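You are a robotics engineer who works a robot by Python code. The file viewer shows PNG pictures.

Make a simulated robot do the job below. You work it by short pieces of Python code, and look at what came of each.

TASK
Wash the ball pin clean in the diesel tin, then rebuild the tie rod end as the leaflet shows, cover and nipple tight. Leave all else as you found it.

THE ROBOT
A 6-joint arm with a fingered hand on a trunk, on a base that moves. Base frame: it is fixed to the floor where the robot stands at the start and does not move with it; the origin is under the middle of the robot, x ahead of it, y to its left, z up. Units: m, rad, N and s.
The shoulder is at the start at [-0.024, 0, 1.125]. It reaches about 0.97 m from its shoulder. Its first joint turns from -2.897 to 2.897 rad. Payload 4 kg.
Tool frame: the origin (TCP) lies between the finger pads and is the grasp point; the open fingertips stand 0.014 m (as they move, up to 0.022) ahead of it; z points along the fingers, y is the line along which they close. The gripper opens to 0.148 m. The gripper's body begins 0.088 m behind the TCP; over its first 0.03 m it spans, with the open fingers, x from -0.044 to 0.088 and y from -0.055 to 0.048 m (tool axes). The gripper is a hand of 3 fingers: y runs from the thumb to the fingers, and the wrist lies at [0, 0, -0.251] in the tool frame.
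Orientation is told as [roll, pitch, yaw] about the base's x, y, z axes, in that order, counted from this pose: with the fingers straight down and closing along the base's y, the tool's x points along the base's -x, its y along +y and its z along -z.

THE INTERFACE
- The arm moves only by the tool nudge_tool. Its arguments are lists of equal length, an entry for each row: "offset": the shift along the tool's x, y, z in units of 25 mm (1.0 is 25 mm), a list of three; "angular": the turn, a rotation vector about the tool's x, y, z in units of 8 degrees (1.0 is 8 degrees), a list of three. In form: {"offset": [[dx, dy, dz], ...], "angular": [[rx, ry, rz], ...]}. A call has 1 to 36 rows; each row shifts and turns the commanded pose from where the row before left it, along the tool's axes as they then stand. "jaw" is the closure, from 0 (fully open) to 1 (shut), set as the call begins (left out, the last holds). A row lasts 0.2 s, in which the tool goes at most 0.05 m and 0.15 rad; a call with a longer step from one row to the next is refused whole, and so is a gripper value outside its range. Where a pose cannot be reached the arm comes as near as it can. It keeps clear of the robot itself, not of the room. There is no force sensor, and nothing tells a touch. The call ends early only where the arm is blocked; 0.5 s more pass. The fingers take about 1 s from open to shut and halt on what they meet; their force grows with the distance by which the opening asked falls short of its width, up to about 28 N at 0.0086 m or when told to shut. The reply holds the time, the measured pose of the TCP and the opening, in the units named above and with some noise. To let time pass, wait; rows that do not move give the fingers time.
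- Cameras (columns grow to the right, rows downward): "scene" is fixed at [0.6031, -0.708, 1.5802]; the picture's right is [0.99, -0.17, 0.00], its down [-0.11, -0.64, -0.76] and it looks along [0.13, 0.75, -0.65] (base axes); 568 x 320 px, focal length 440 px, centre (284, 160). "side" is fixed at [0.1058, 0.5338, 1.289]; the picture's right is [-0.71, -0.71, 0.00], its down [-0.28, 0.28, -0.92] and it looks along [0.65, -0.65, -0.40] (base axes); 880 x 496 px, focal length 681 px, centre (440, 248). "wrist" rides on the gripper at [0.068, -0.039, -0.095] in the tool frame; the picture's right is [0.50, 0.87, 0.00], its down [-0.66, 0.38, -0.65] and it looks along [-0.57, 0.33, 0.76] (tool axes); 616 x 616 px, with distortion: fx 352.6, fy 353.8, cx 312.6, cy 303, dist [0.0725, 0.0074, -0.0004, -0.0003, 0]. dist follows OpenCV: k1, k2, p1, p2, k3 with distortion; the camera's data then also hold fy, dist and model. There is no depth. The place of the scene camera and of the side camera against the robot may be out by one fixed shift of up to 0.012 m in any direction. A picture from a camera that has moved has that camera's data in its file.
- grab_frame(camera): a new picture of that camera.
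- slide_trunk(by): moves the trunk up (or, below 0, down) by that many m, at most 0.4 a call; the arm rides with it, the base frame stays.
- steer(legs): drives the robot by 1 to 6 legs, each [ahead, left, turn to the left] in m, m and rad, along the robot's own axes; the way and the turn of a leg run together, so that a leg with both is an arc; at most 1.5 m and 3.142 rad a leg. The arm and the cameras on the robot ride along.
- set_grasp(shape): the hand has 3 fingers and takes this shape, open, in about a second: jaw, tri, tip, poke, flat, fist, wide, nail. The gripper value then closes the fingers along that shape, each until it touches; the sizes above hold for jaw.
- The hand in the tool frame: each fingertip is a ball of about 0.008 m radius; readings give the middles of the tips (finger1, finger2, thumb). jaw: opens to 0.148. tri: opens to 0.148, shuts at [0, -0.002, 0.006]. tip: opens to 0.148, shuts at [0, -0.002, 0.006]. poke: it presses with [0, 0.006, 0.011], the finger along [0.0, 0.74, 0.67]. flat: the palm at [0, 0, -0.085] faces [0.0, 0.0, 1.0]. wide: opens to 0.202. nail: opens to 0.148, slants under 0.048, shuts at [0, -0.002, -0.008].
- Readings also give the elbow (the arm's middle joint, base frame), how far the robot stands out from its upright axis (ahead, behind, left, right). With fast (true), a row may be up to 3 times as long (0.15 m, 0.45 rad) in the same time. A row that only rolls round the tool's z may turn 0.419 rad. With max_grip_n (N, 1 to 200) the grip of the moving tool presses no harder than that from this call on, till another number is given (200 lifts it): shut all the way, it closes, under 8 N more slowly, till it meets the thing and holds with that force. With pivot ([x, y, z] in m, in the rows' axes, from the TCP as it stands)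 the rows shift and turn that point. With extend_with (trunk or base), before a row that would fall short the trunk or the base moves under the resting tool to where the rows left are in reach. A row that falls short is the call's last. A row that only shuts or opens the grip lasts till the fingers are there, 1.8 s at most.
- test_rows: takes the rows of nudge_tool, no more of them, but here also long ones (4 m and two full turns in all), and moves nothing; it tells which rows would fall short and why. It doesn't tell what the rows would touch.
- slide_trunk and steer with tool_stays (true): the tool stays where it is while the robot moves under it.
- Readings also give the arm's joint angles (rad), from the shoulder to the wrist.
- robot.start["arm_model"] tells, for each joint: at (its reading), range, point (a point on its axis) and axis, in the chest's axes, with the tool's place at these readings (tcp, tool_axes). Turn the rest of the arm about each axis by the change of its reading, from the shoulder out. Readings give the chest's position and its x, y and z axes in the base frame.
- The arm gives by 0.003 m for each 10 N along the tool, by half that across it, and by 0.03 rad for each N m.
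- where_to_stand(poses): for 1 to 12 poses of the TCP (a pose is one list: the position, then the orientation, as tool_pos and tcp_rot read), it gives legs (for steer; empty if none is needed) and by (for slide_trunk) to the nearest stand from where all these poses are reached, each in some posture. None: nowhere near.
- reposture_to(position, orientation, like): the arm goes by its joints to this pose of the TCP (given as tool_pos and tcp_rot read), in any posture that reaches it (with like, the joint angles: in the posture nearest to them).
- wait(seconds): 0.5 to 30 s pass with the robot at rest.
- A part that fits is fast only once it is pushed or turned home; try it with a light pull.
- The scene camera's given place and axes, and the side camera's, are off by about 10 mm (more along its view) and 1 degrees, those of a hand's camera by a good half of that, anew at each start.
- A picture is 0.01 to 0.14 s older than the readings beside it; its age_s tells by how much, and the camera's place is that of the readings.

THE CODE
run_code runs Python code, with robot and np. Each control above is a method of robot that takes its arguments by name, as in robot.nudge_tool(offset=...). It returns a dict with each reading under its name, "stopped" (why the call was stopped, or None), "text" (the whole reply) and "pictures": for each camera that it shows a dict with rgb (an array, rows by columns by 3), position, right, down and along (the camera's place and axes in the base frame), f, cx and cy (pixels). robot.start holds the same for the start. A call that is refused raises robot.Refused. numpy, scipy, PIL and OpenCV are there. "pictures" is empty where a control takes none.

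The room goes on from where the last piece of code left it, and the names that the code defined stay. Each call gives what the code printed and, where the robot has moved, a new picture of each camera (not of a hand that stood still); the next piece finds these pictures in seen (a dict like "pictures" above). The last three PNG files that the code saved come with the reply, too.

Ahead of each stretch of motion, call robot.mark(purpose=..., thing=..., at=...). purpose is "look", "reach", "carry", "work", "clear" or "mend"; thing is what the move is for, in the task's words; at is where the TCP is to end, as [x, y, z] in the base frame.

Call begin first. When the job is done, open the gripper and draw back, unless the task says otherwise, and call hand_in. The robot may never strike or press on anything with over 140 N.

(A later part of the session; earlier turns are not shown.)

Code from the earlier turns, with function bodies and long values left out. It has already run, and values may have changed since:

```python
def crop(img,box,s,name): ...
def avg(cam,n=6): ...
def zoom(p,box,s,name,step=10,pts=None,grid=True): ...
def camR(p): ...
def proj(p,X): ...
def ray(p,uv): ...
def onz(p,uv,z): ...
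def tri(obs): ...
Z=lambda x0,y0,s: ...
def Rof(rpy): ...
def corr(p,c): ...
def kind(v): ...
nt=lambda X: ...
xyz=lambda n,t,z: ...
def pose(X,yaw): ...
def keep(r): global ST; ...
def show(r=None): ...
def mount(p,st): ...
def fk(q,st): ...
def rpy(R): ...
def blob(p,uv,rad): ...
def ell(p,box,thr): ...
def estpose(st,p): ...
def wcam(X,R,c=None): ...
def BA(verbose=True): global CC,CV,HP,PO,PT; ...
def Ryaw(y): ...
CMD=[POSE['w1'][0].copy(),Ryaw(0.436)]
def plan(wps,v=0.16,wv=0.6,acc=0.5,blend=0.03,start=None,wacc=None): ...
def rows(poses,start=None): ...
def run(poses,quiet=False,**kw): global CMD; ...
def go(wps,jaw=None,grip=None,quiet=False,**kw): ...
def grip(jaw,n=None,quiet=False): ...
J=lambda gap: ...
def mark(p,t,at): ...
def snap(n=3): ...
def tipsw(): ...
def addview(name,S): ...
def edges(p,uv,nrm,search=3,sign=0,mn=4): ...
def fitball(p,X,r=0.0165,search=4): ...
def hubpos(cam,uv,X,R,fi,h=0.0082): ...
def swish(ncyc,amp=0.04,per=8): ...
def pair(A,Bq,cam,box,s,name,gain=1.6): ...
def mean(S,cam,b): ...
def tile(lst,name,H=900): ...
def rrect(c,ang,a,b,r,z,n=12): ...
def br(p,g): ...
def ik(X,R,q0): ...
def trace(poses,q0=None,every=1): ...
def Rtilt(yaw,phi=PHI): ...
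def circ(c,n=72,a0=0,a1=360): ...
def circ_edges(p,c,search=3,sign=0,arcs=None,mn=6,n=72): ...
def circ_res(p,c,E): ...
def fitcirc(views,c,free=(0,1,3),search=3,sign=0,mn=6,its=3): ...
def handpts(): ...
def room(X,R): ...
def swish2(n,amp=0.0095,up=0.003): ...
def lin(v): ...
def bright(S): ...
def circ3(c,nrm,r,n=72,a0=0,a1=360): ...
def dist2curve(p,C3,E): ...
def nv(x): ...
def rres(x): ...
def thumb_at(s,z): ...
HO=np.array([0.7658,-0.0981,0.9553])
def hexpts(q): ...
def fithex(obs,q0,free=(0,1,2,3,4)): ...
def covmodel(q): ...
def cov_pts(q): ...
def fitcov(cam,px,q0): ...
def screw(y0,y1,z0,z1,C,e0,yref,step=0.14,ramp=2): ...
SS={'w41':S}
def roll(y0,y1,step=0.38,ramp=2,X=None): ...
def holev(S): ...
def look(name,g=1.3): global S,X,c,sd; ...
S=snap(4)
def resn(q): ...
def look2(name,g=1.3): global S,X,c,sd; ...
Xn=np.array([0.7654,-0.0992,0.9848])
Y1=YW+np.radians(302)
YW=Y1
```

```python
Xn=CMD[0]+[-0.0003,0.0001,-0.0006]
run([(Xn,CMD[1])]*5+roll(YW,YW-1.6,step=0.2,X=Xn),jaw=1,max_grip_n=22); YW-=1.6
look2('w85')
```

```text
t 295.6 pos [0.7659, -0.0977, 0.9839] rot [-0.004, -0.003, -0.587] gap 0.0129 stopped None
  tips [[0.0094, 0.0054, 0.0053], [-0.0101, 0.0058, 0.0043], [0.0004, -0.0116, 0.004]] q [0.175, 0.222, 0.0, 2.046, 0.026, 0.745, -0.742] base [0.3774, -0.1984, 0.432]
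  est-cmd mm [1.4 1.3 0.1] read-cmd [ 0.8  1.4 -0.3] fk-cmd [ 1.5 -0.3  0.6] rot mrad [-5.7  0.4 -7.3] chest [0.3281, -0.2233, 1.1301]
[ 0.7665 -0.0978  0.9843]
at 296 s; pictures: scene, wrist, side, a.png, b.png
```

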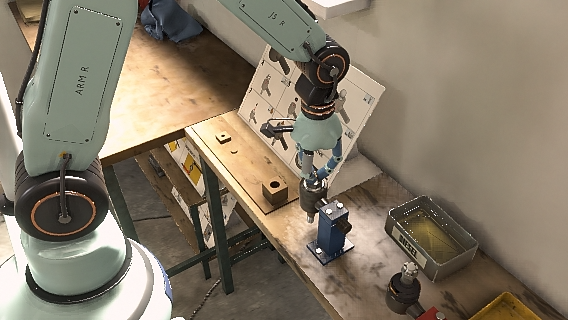

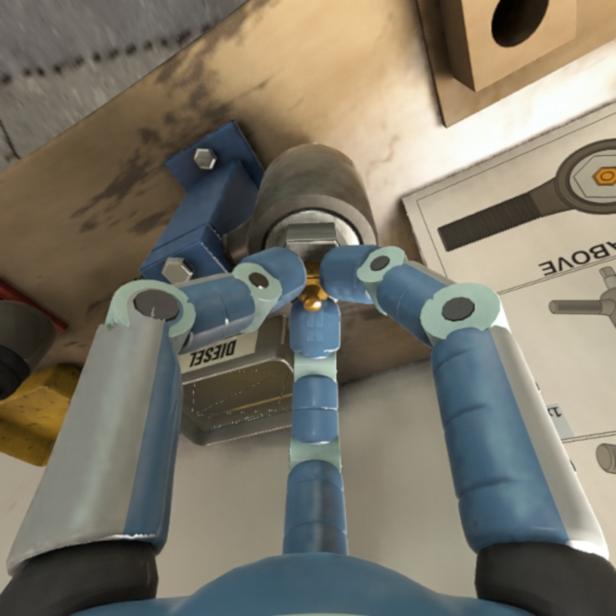

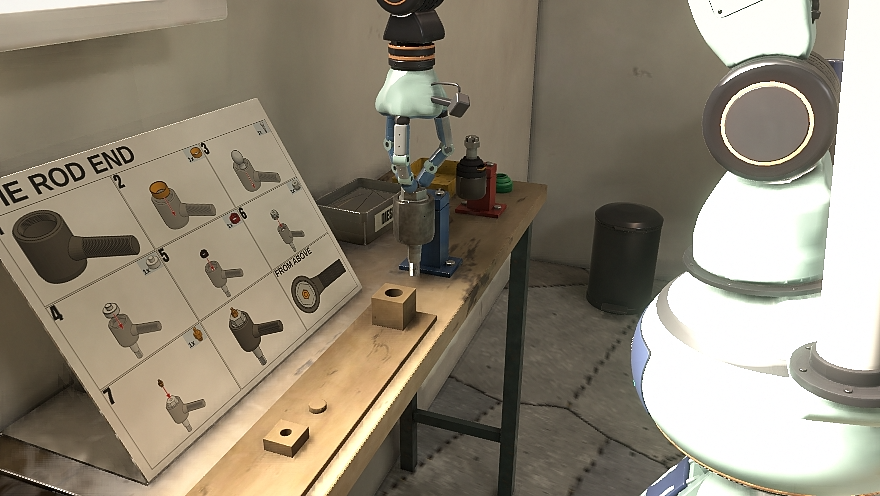

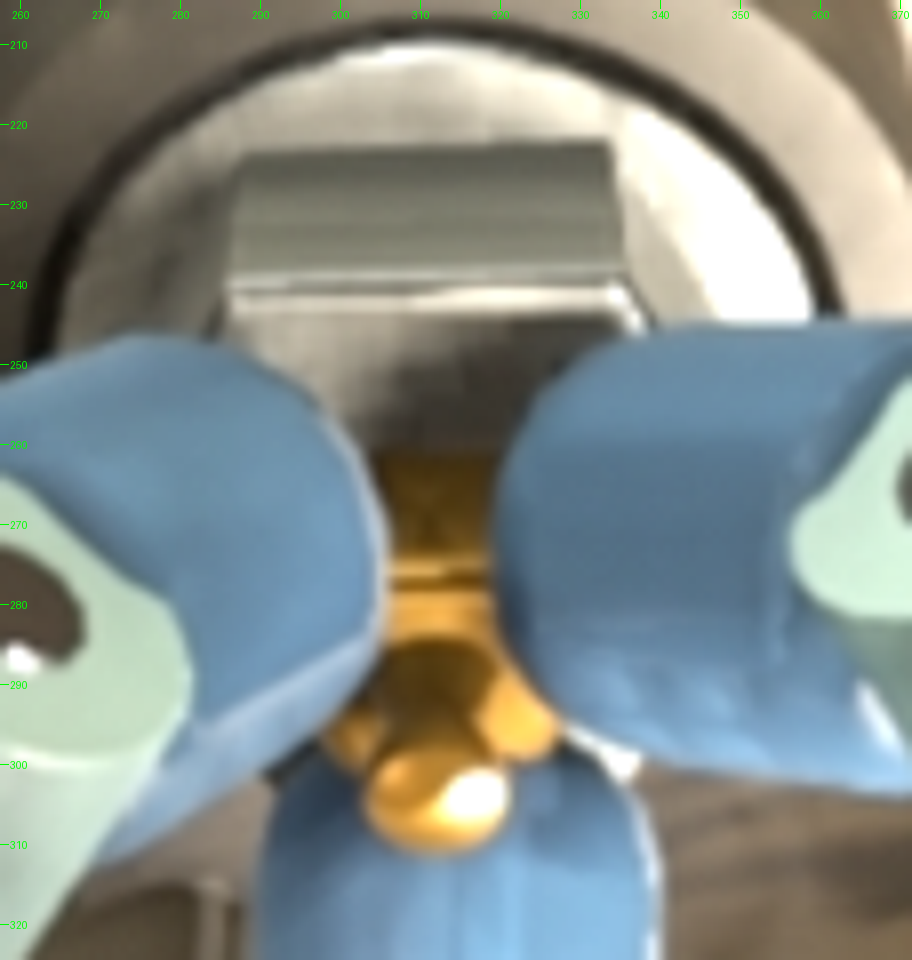

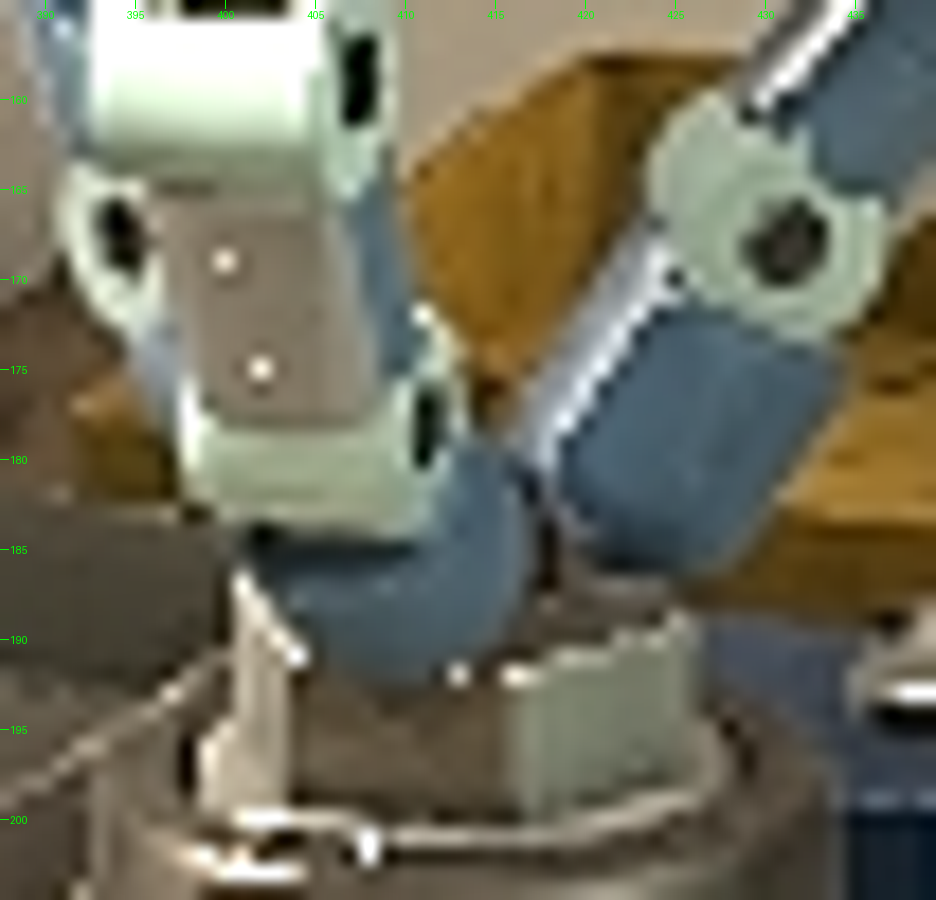

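```python
run(roll(YW,YW-1.5,step=0.18)); YW-=1.5
look2('w86')
```

```text
t 298.2 pos [0.7665, -0.0994, 0.9852] rot [0.0, -0.006, -2.087] gap 0.0126 stopped None
  tips [[0.0094, 0.0054, 0.0053], [-0.0101, 0.0058, 0.0043], [0.0001, -0.0121, 0.0059]] q [0.176, 0.22, 0.0, 2.047, 0.031, 0.747, 0.752] base [0.3775, -0.1984, 0.432]
  est-cmd mm [ 1.7 -0.9  1.2] read-cmd [ 1.4 -0.3  1. ] fk-cmd [ 0.9 -0.2  1.1] rot mrad [-3.8  1.9 -7.8] chest [0.3283, -0.2234, 1.1301]
[ 0.7668 -0.1     0.9854]
at 298 s; pictures: scene, wrist, side, a.png, b.png
```

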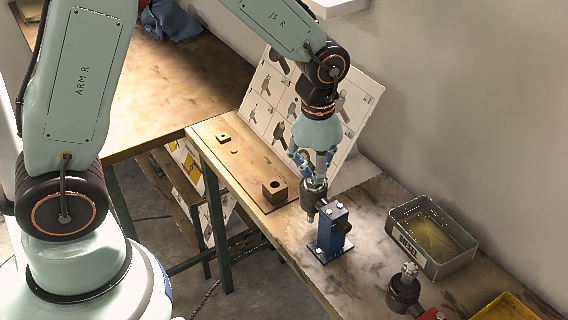

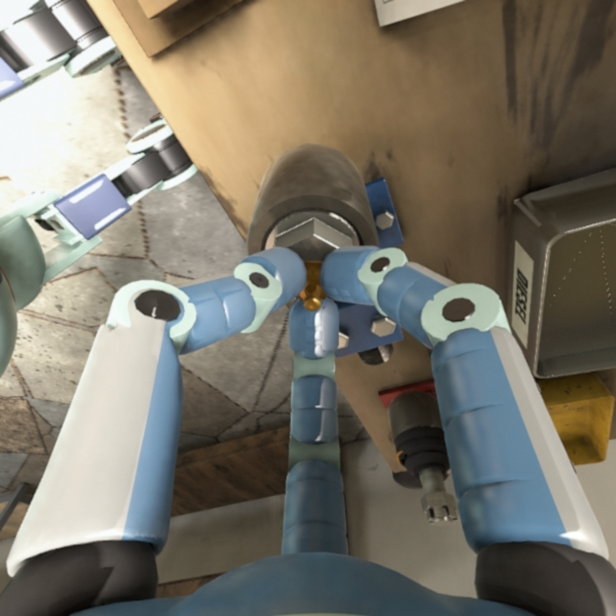

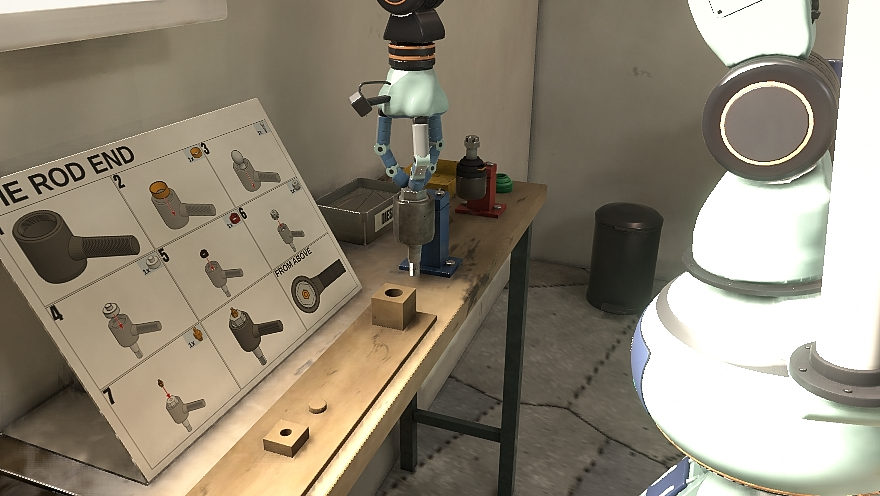

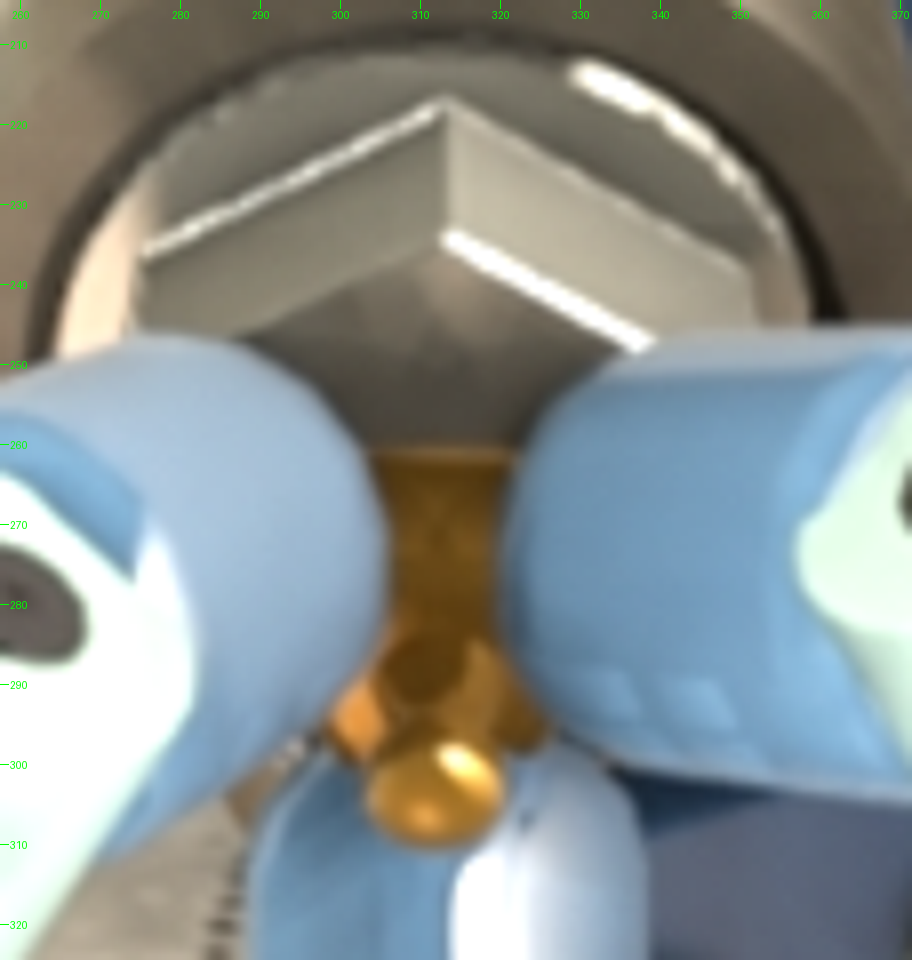

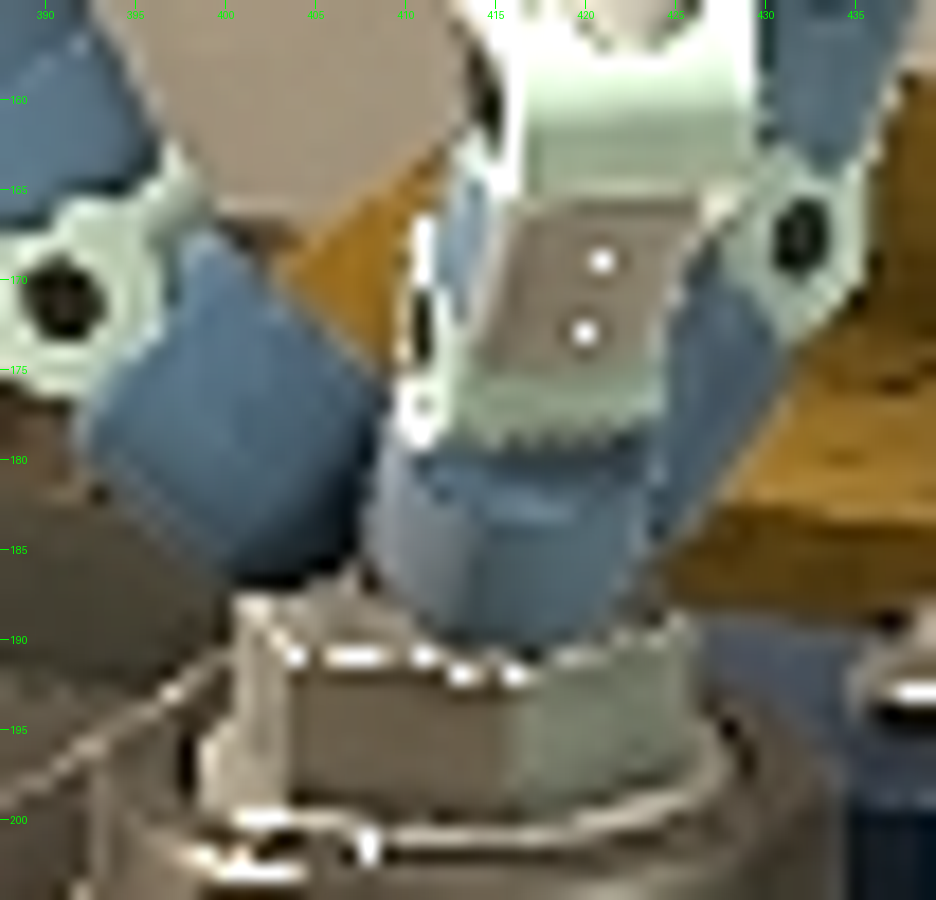

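```python
run(roll(YW,YW-1.3,step=0.13),max_grip_n=26); YW-=1.3
look2('w87',1.5)
```

```text
t 301.1 pos [0.7669, -0.0991, 0.9893] rot [0.002, 0.005, 2.903] gap 0.0125 stopped None
  tips [[0.0062, 0.0041, 0.0041], [-0.0074, 0.0034, 0.0038], [0.0, -0.008, 0.0031]] q [0.176, 0.211, 0.0, 2.047, 0.028, 0.75, 2.049] base [0.3774, -0.1984, 0.432]
  est-cmd mm [ 0.8 -0.3  5. ] read-cmd [1.8 0.  5.1] fk-cmd [ 0.8 -0.7  5.3] rot mrad [-2.9 -3.8 -1.5] chest [0.3276, -0.2237, 1.1301]
[ 0.7659 -0.0994  0.9892]
at 301 s; pictures: scene, wrist, side, a.png, b.png
```

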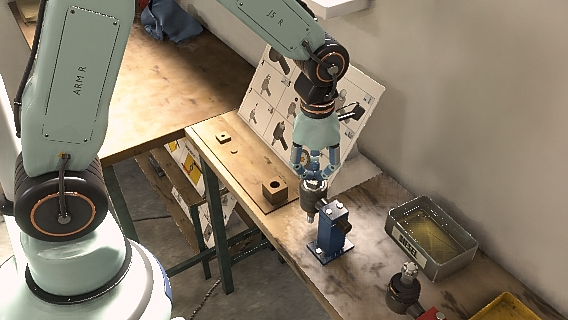

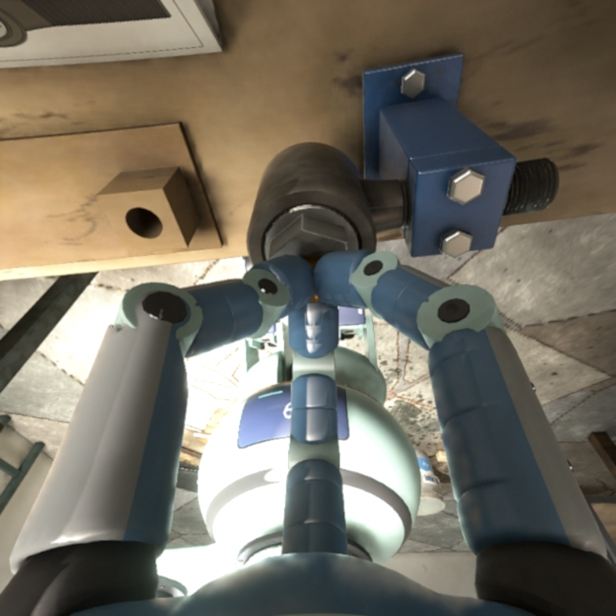

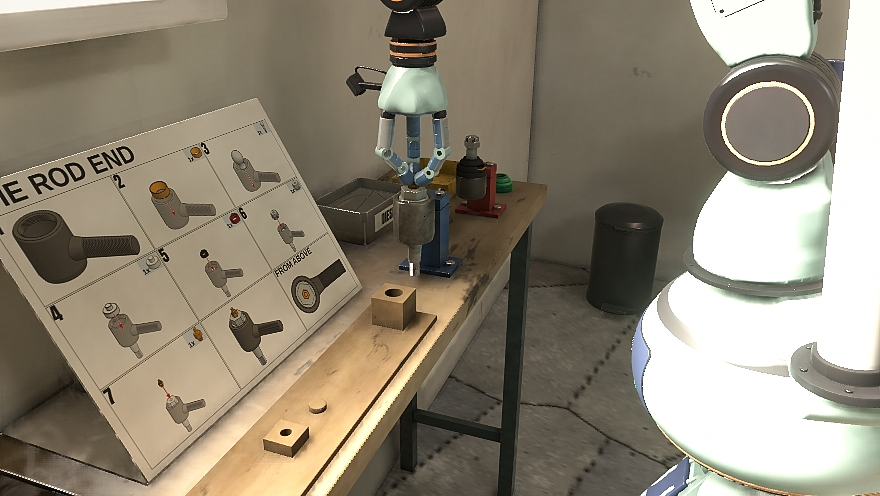

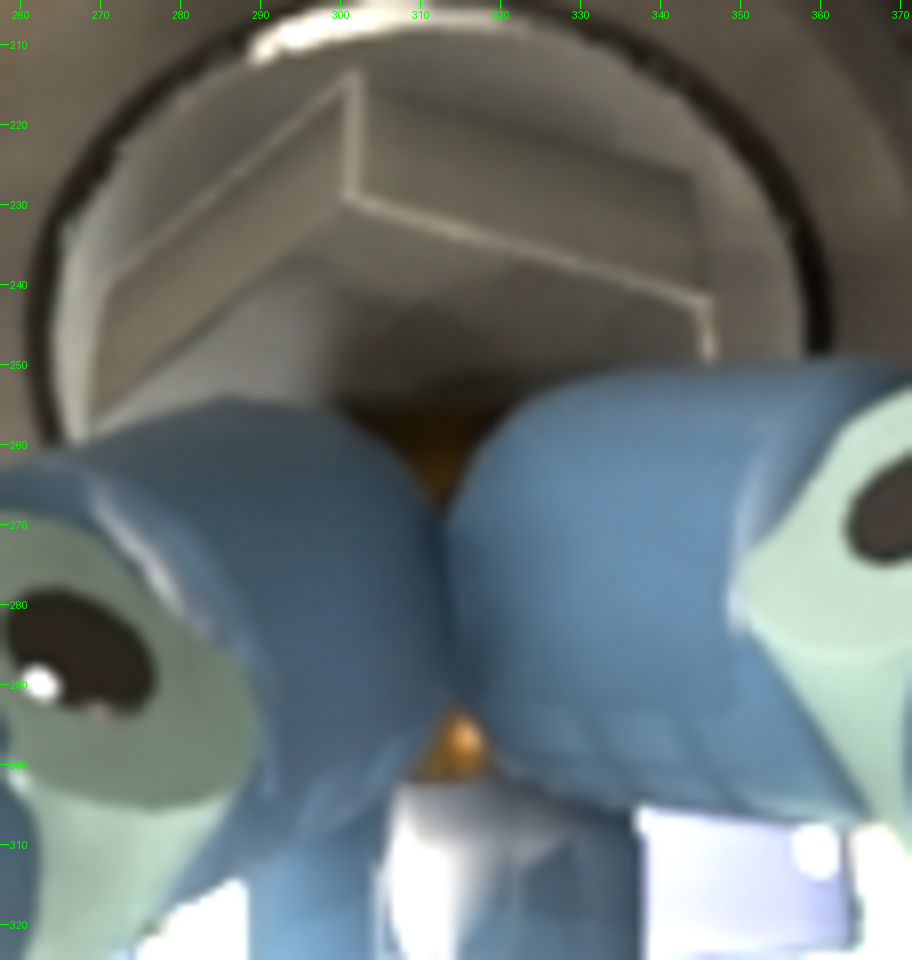

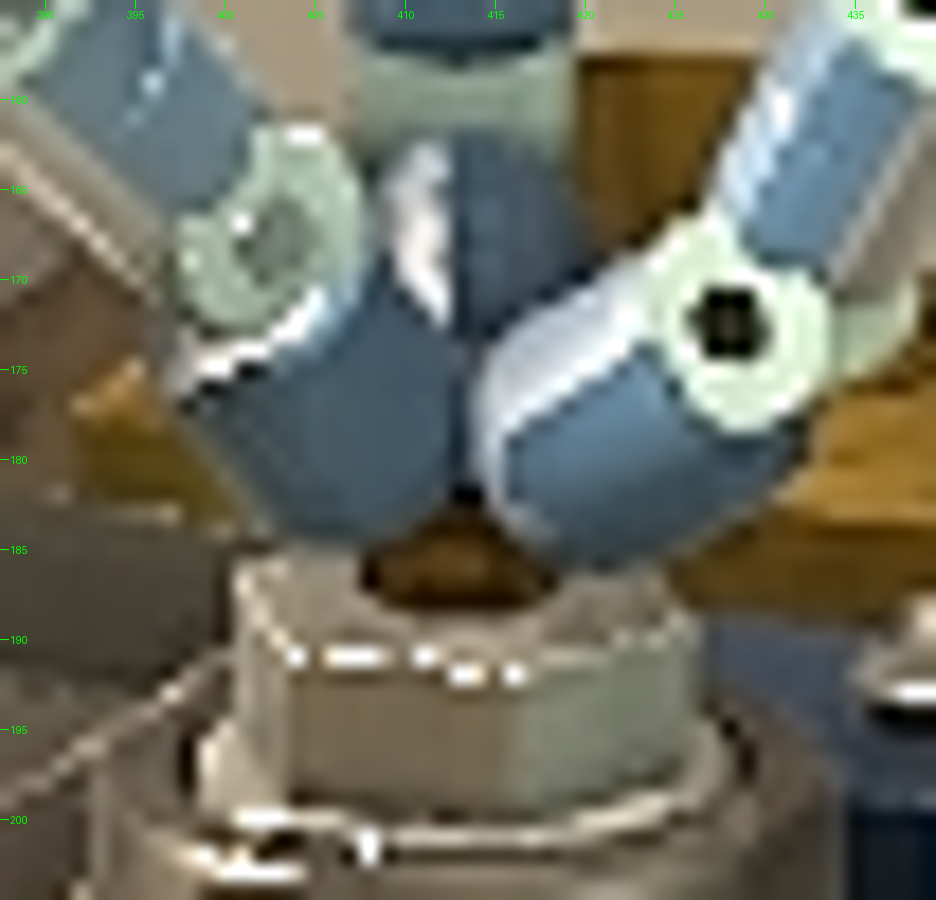

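```python
mark('mend','nipple',CMD[0])
grip(J(0.024))
look2('w88',1.6)
```

```text
t 302.3 pos [0.7667, -0.0977, 0.9842] rot [0.001, 0.004, 2.9] gap 0.0232 stopped None
  tips [[0.0191, 0.0103, 0.0054], [-0.0182, 0.0102, 0.0059], [-0.0004, -0.0197, 0.0056]] q [0.175, 0.218, 0.0, 2.051, 0.03, 0.74, 2.051] base [0.3775, -0.1984, 0.432]
  est-cmd mm [0.8 1.2 1.1] read-cmd [1.6 1.4 0. ] fk-cmd [0.7 0.2 1. ] rot mrad [-2.2 -4.4 -3.6] chest [0.3281, -0.2233, 1.1301]
[ 0.7659 -0.0979  0.9853]
at 302 s; pictures: scene, wrist, side, a.png, b.png
```

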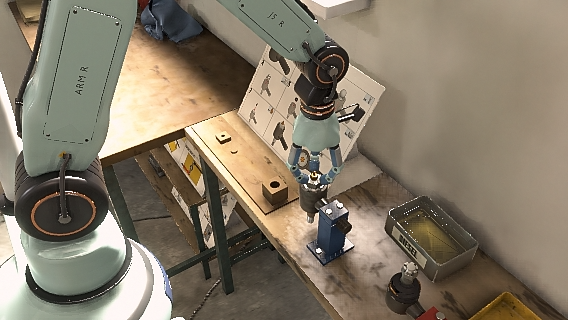

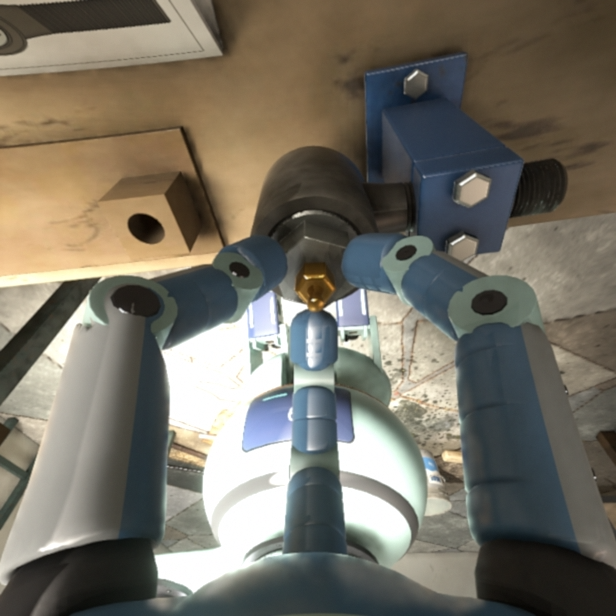

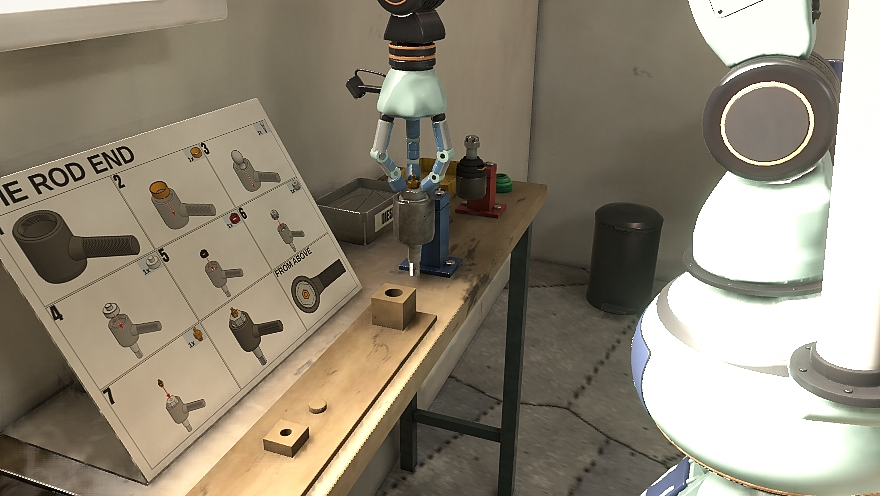

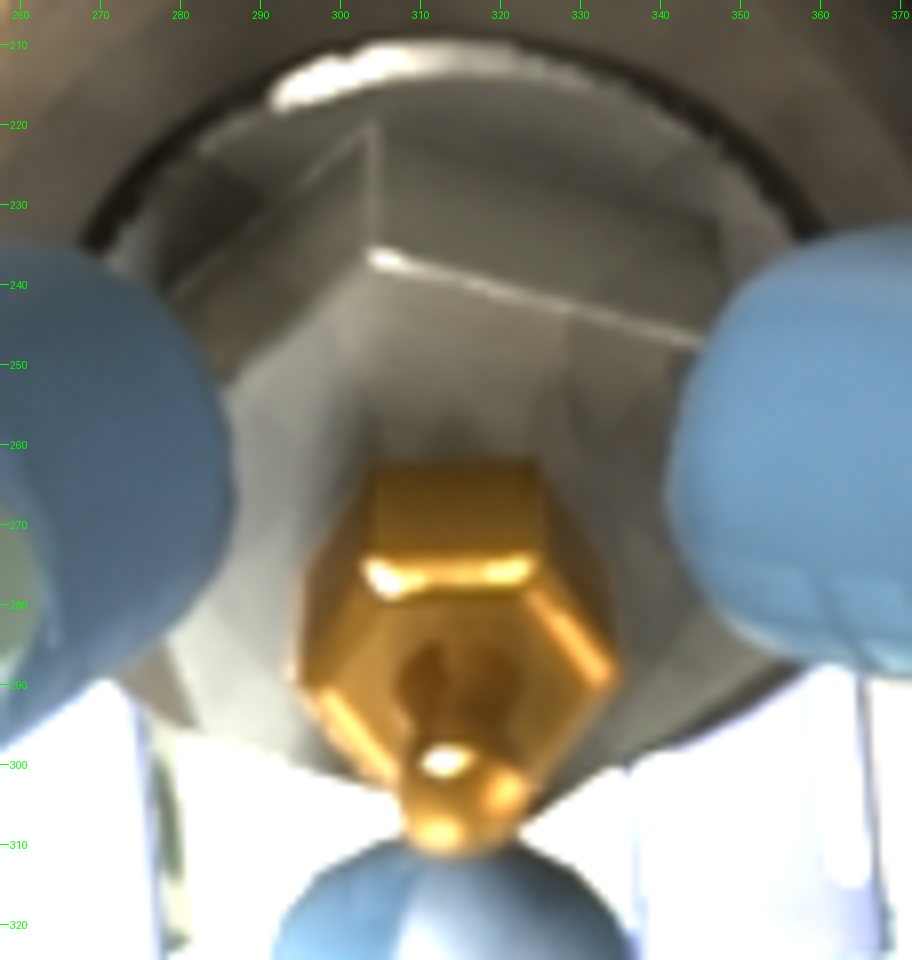

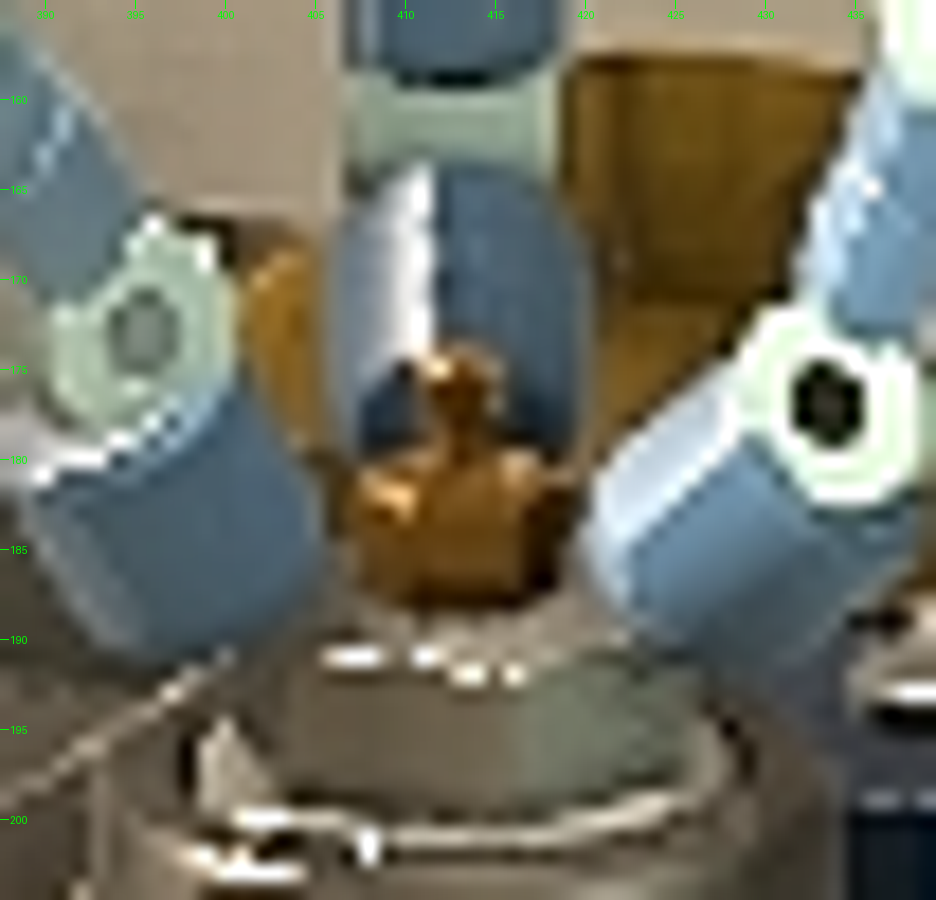

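```python
mark('work','nipple',[HO[0],HO[1],0.984])
X1=CMD[0]+[0,0.0002,-0.0006]; X2=X1+[0,0,-0.0016]
run([(X1,CMD[1])]*3+[(X2,CMD[1])]*2+roll(YW,YW-0.35,step=0.06,ramp=1,X=X2),jaw=1,max_grip_n=17); YW-=0.35
look2('w89',1.6)
```

```text
t 306.0 pos [0.7662, -0.0967, 0.9838] rot [0.001, 0.006, 2.554] gap 0.013 stopped None
  tips [[0.0117, 0.0036, 0.0042], [-0.0089, 0.0072, 0.0038], [-0.0003, -0.0119, 0.0047]] q [0.175, 0.218, 0.0, 2.053, 0.03, 0.738, 2.398] base [0.3775, -0.1983, 0.432]
  est-cmd mm [0.6 1.9 2.2] read-cmd [1.1 2.2 1.8] fk-cmd [0.  0.1 2.8] rot mrad [-3.4 -4.7 -0.3] chest [0.3278, -0.223, 1.1301]
[ 0.7657 -0.097   0.9842]
at 306 s; pictures: scene, wrist, side, a.png, b.png
```

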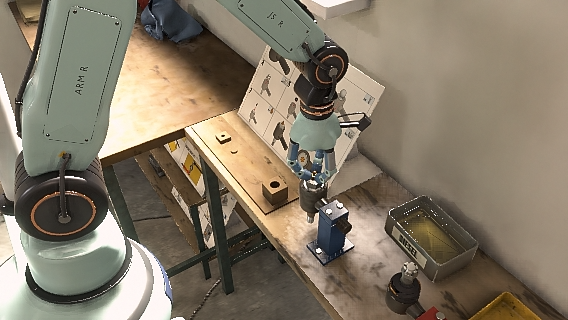

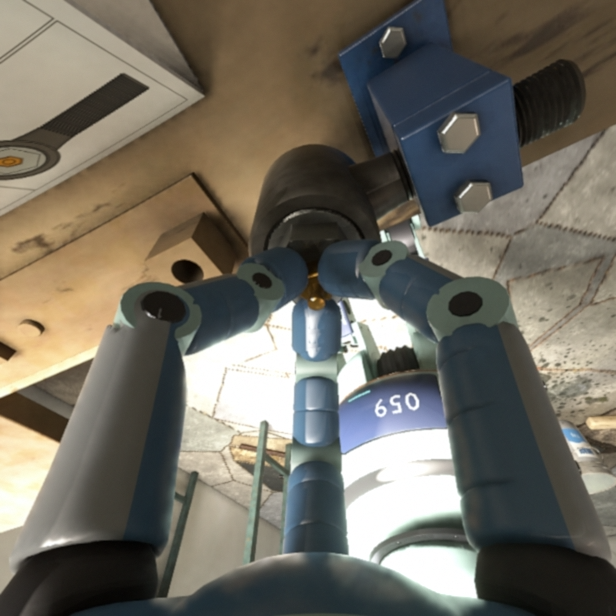

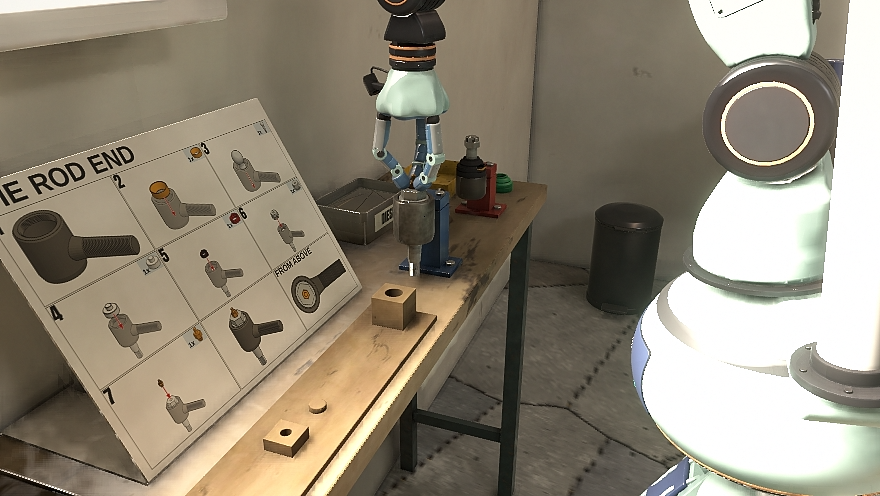

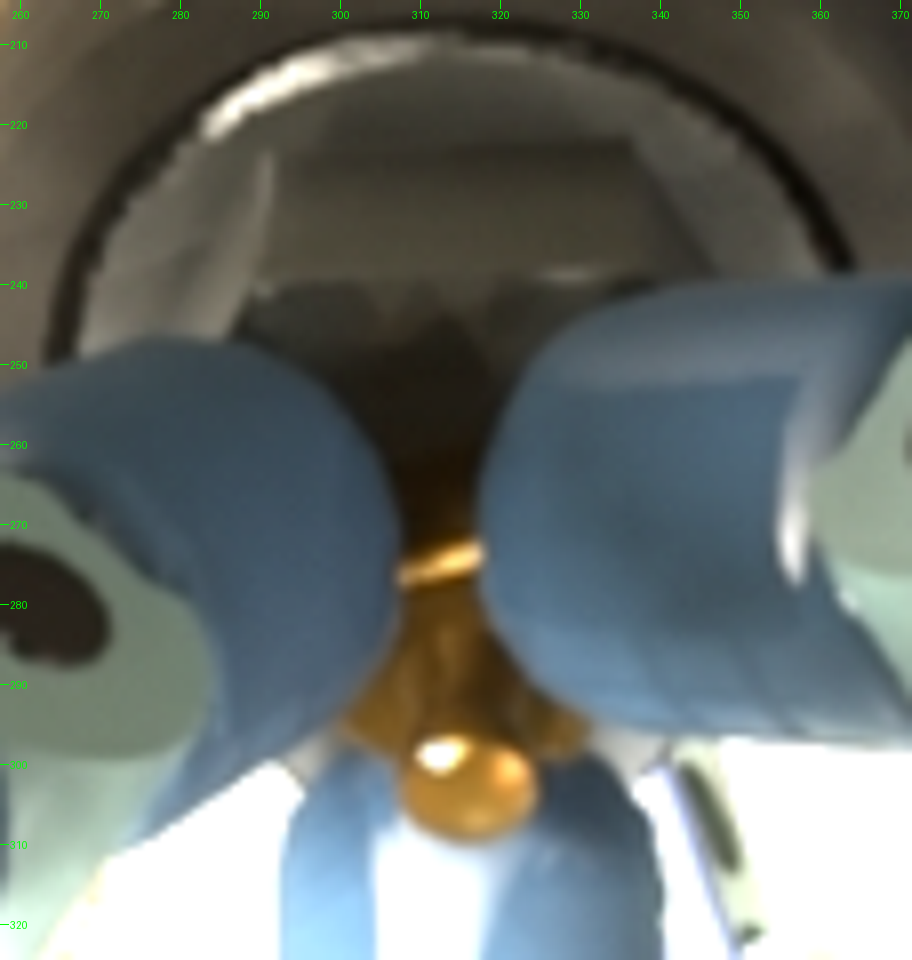

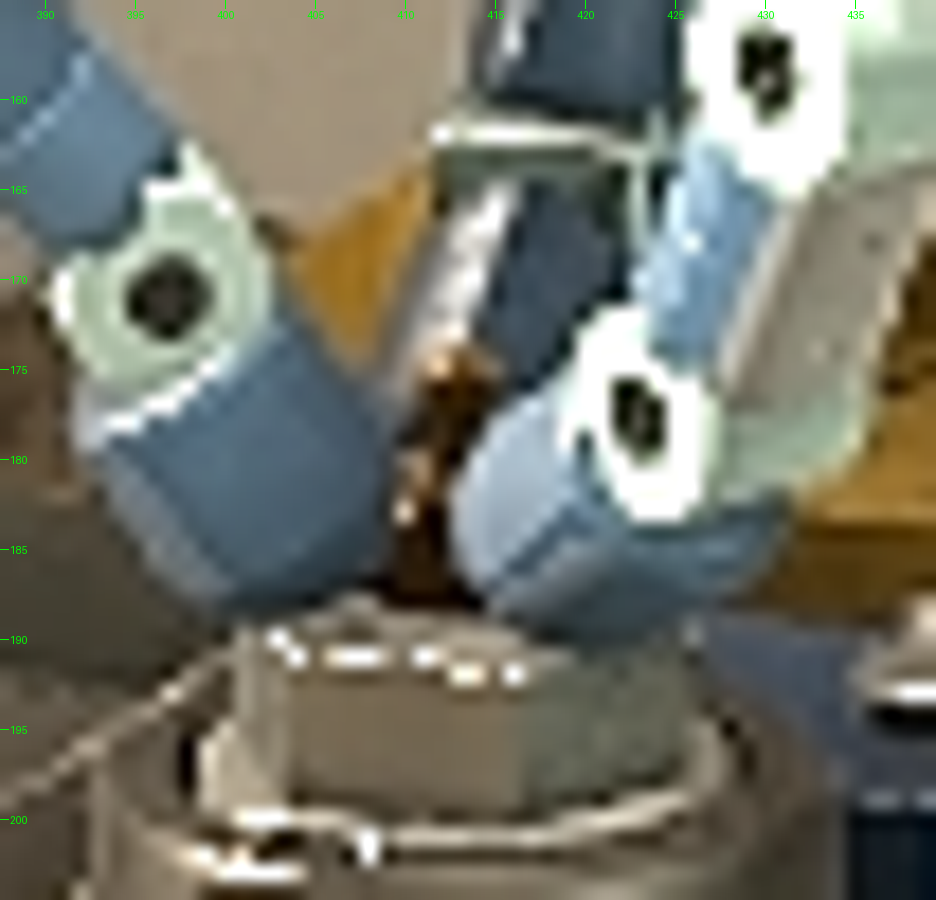

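```python
def edge_angle(cam,u0,u1,v0,v1,z):
    im=cam['rgb'].astype(float)[:,:,0]; pts=[]
    for u in range(u0,u1+1):
        col=im[v0:v1+1,u]; w=np.clip(col-(col.max()+np.median(col))/2,0,None); pts.append((u,v0+(w*np.arange(len(w))).sum()/w.sum()))
    P=np.array([onz(cam,p,z) for p in pts])[:,:2]; d=np.linalg.svd(P-P.mean(0))[2][0]
    return round(np.degrees(np.arctan2(d[1],d[0]))%60,1)
print('w88',edge_angle(CV['w88'],308,319,272,280,0.9785),'w89',edge_angle(CV['w89'],309,316,269,281,0.9785))
X2=CMD[0]+[0,0,-0.001]
run([(X2,CMD[1])]+roll(YW,YW-0.21,step=0.05,ramp=1,X=X2),max_grip_n=20); YW-=0.21
look2('w90',1.8)
```

```text
w88 51.2 w89 47.5
t 307.9 pos [0.7705, -0.1, 0.9852] rot [-0.007, 0.008, 2.346] gap 0.0124 stopped None
  tips [[0.0082, 0.0053, 0.0034], [-0.0089, -0.006, -0.0001], [0.0, -0.0089, 0.0039]] q [0.178, 0.22, 0.0, 2.044, 0.03, 0.737, 2.602] base [0.3755, -0.1969, 0.434]
  est-cmd mm [ 5.3 -0.5  3.8] read-cmd [ 5.4 -1.1  4.2] fk-cmd [ 5.6 -0.6  3.6] rot mrad [ -0.1 -10.2   1.4] chest [0.329, -0.2235, 1.1288]
[ 0.7704 -0.0994  0.9848]
at 308 s; pictures: scene, wrist, side, a.png, b.png
```

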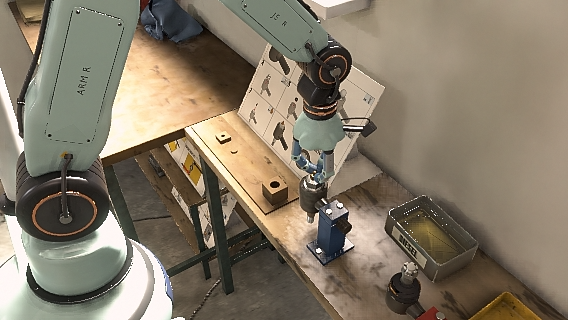

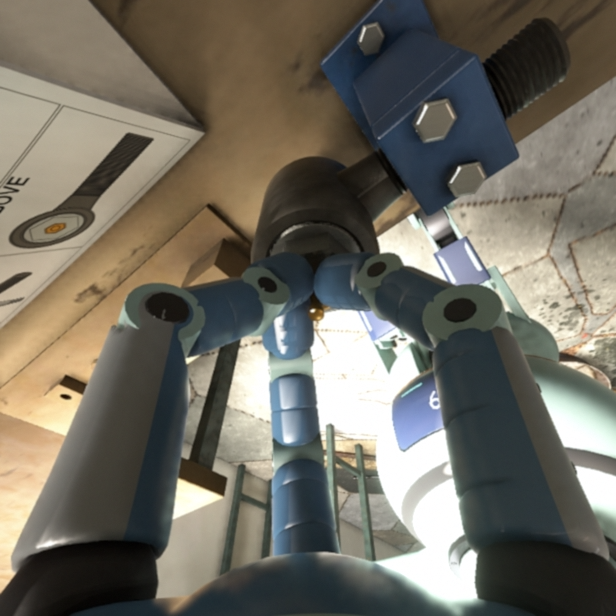

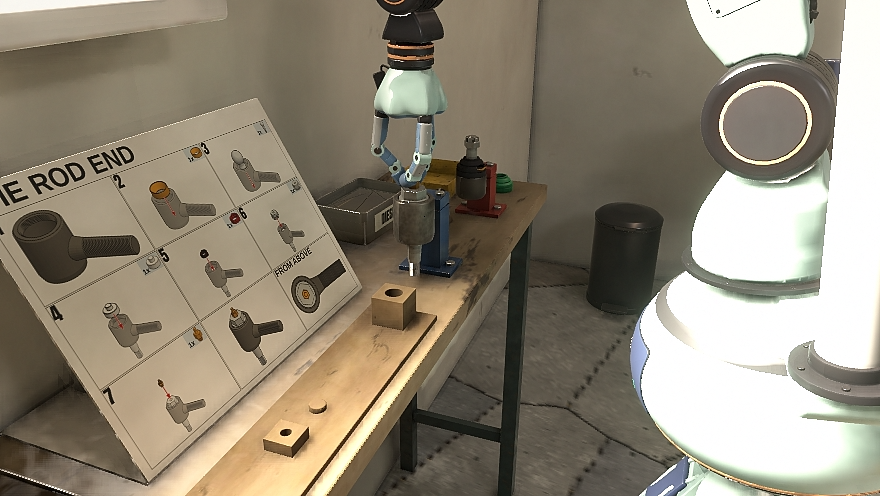

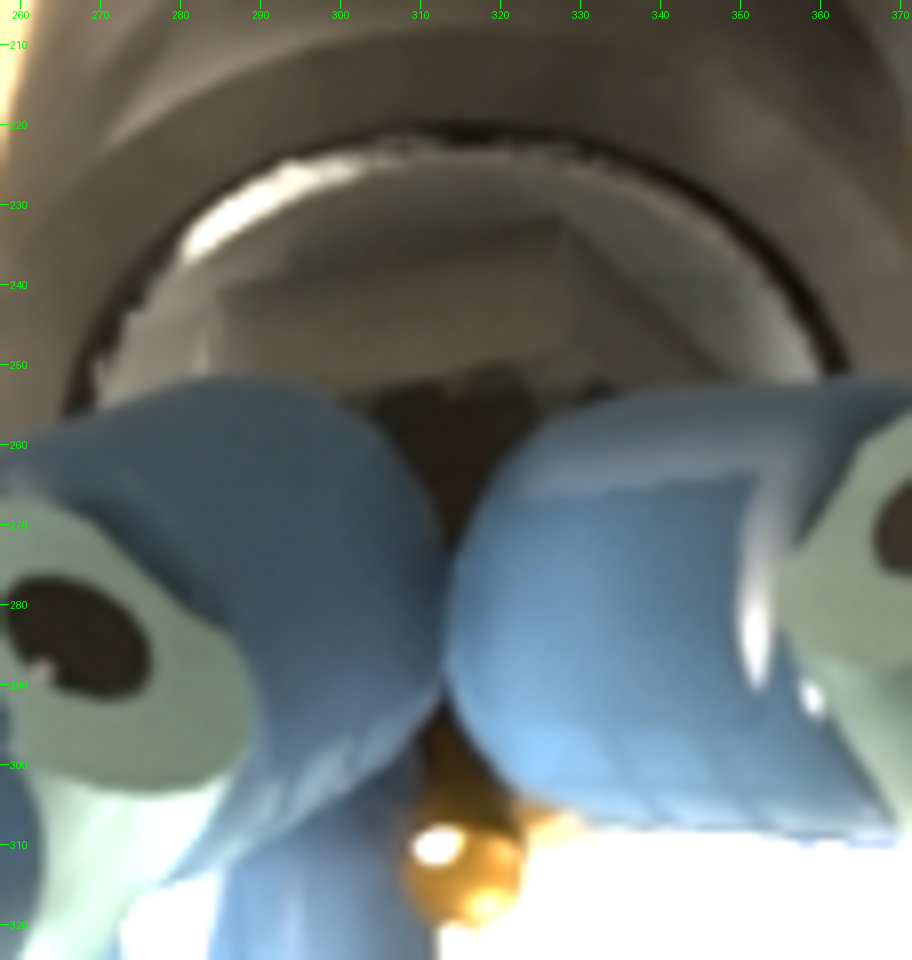

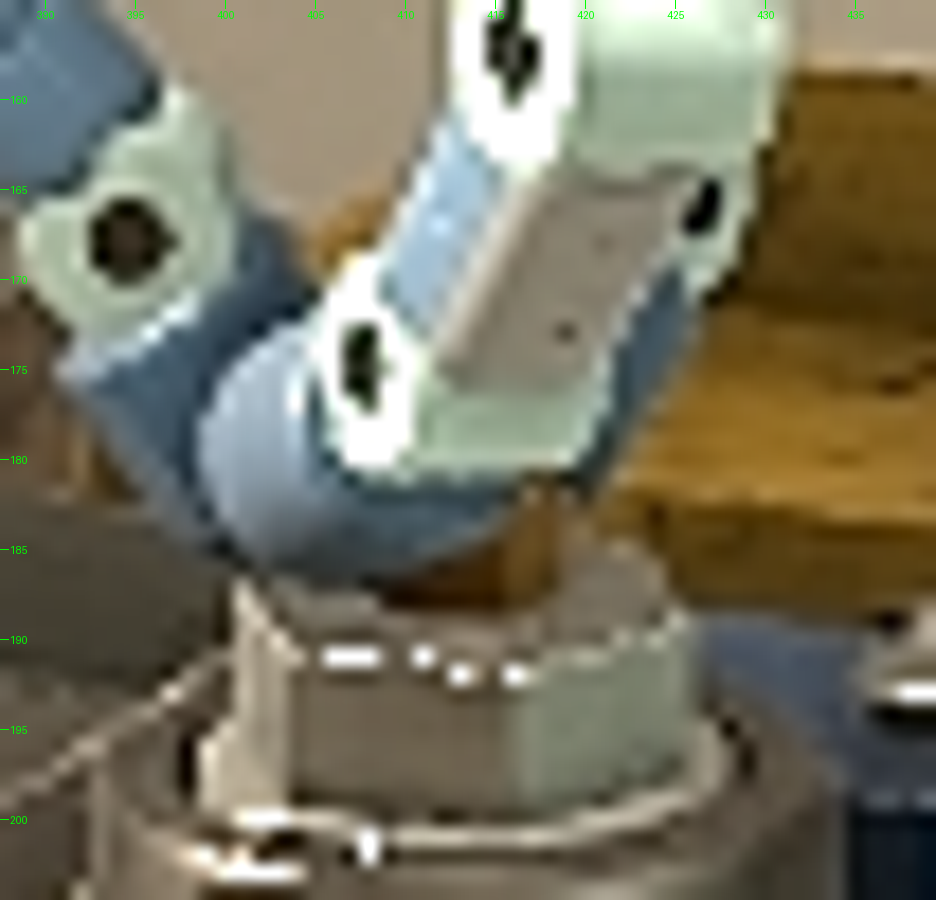

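```python
mark('mend','nipple',[HO[0],HO[1],0.987])
Xn=np.r_[CMD[0][:2],0.986]
run([(Xn,CMD[1])]*5,jaw=J(0.03))
look2('w91',1.8)
```

```text
t 309.1 pos [0.7673, -0.0976, 0.9878] rot [0.0, 0.004, 2.343] gap 0.0304 stopped None
  tips [[0.0205, 0.0118, 0.0062], [-0.0194, 0.0098, 0.0055], [-0.0001, -0.0225, 0.0065]] q [0.176, 0.213, 0.0, 2.049, 0.03, 0.747, 2.609] base [0.3751, -0.1968, 0.434]
  est-cmd mm [0.2 1.  1.5] read-cmd [2.2 1.3 1.8] fk-cmd [1.  0.9 0.8] rot mrad [-2.9 -2.6 -2. ] chest [0.3284, -0.222, 1.129]
[ 0.7653 -0.0979  0.9875]
at 309 s; pictures: scene, wrist, side, a.png, b.png
```

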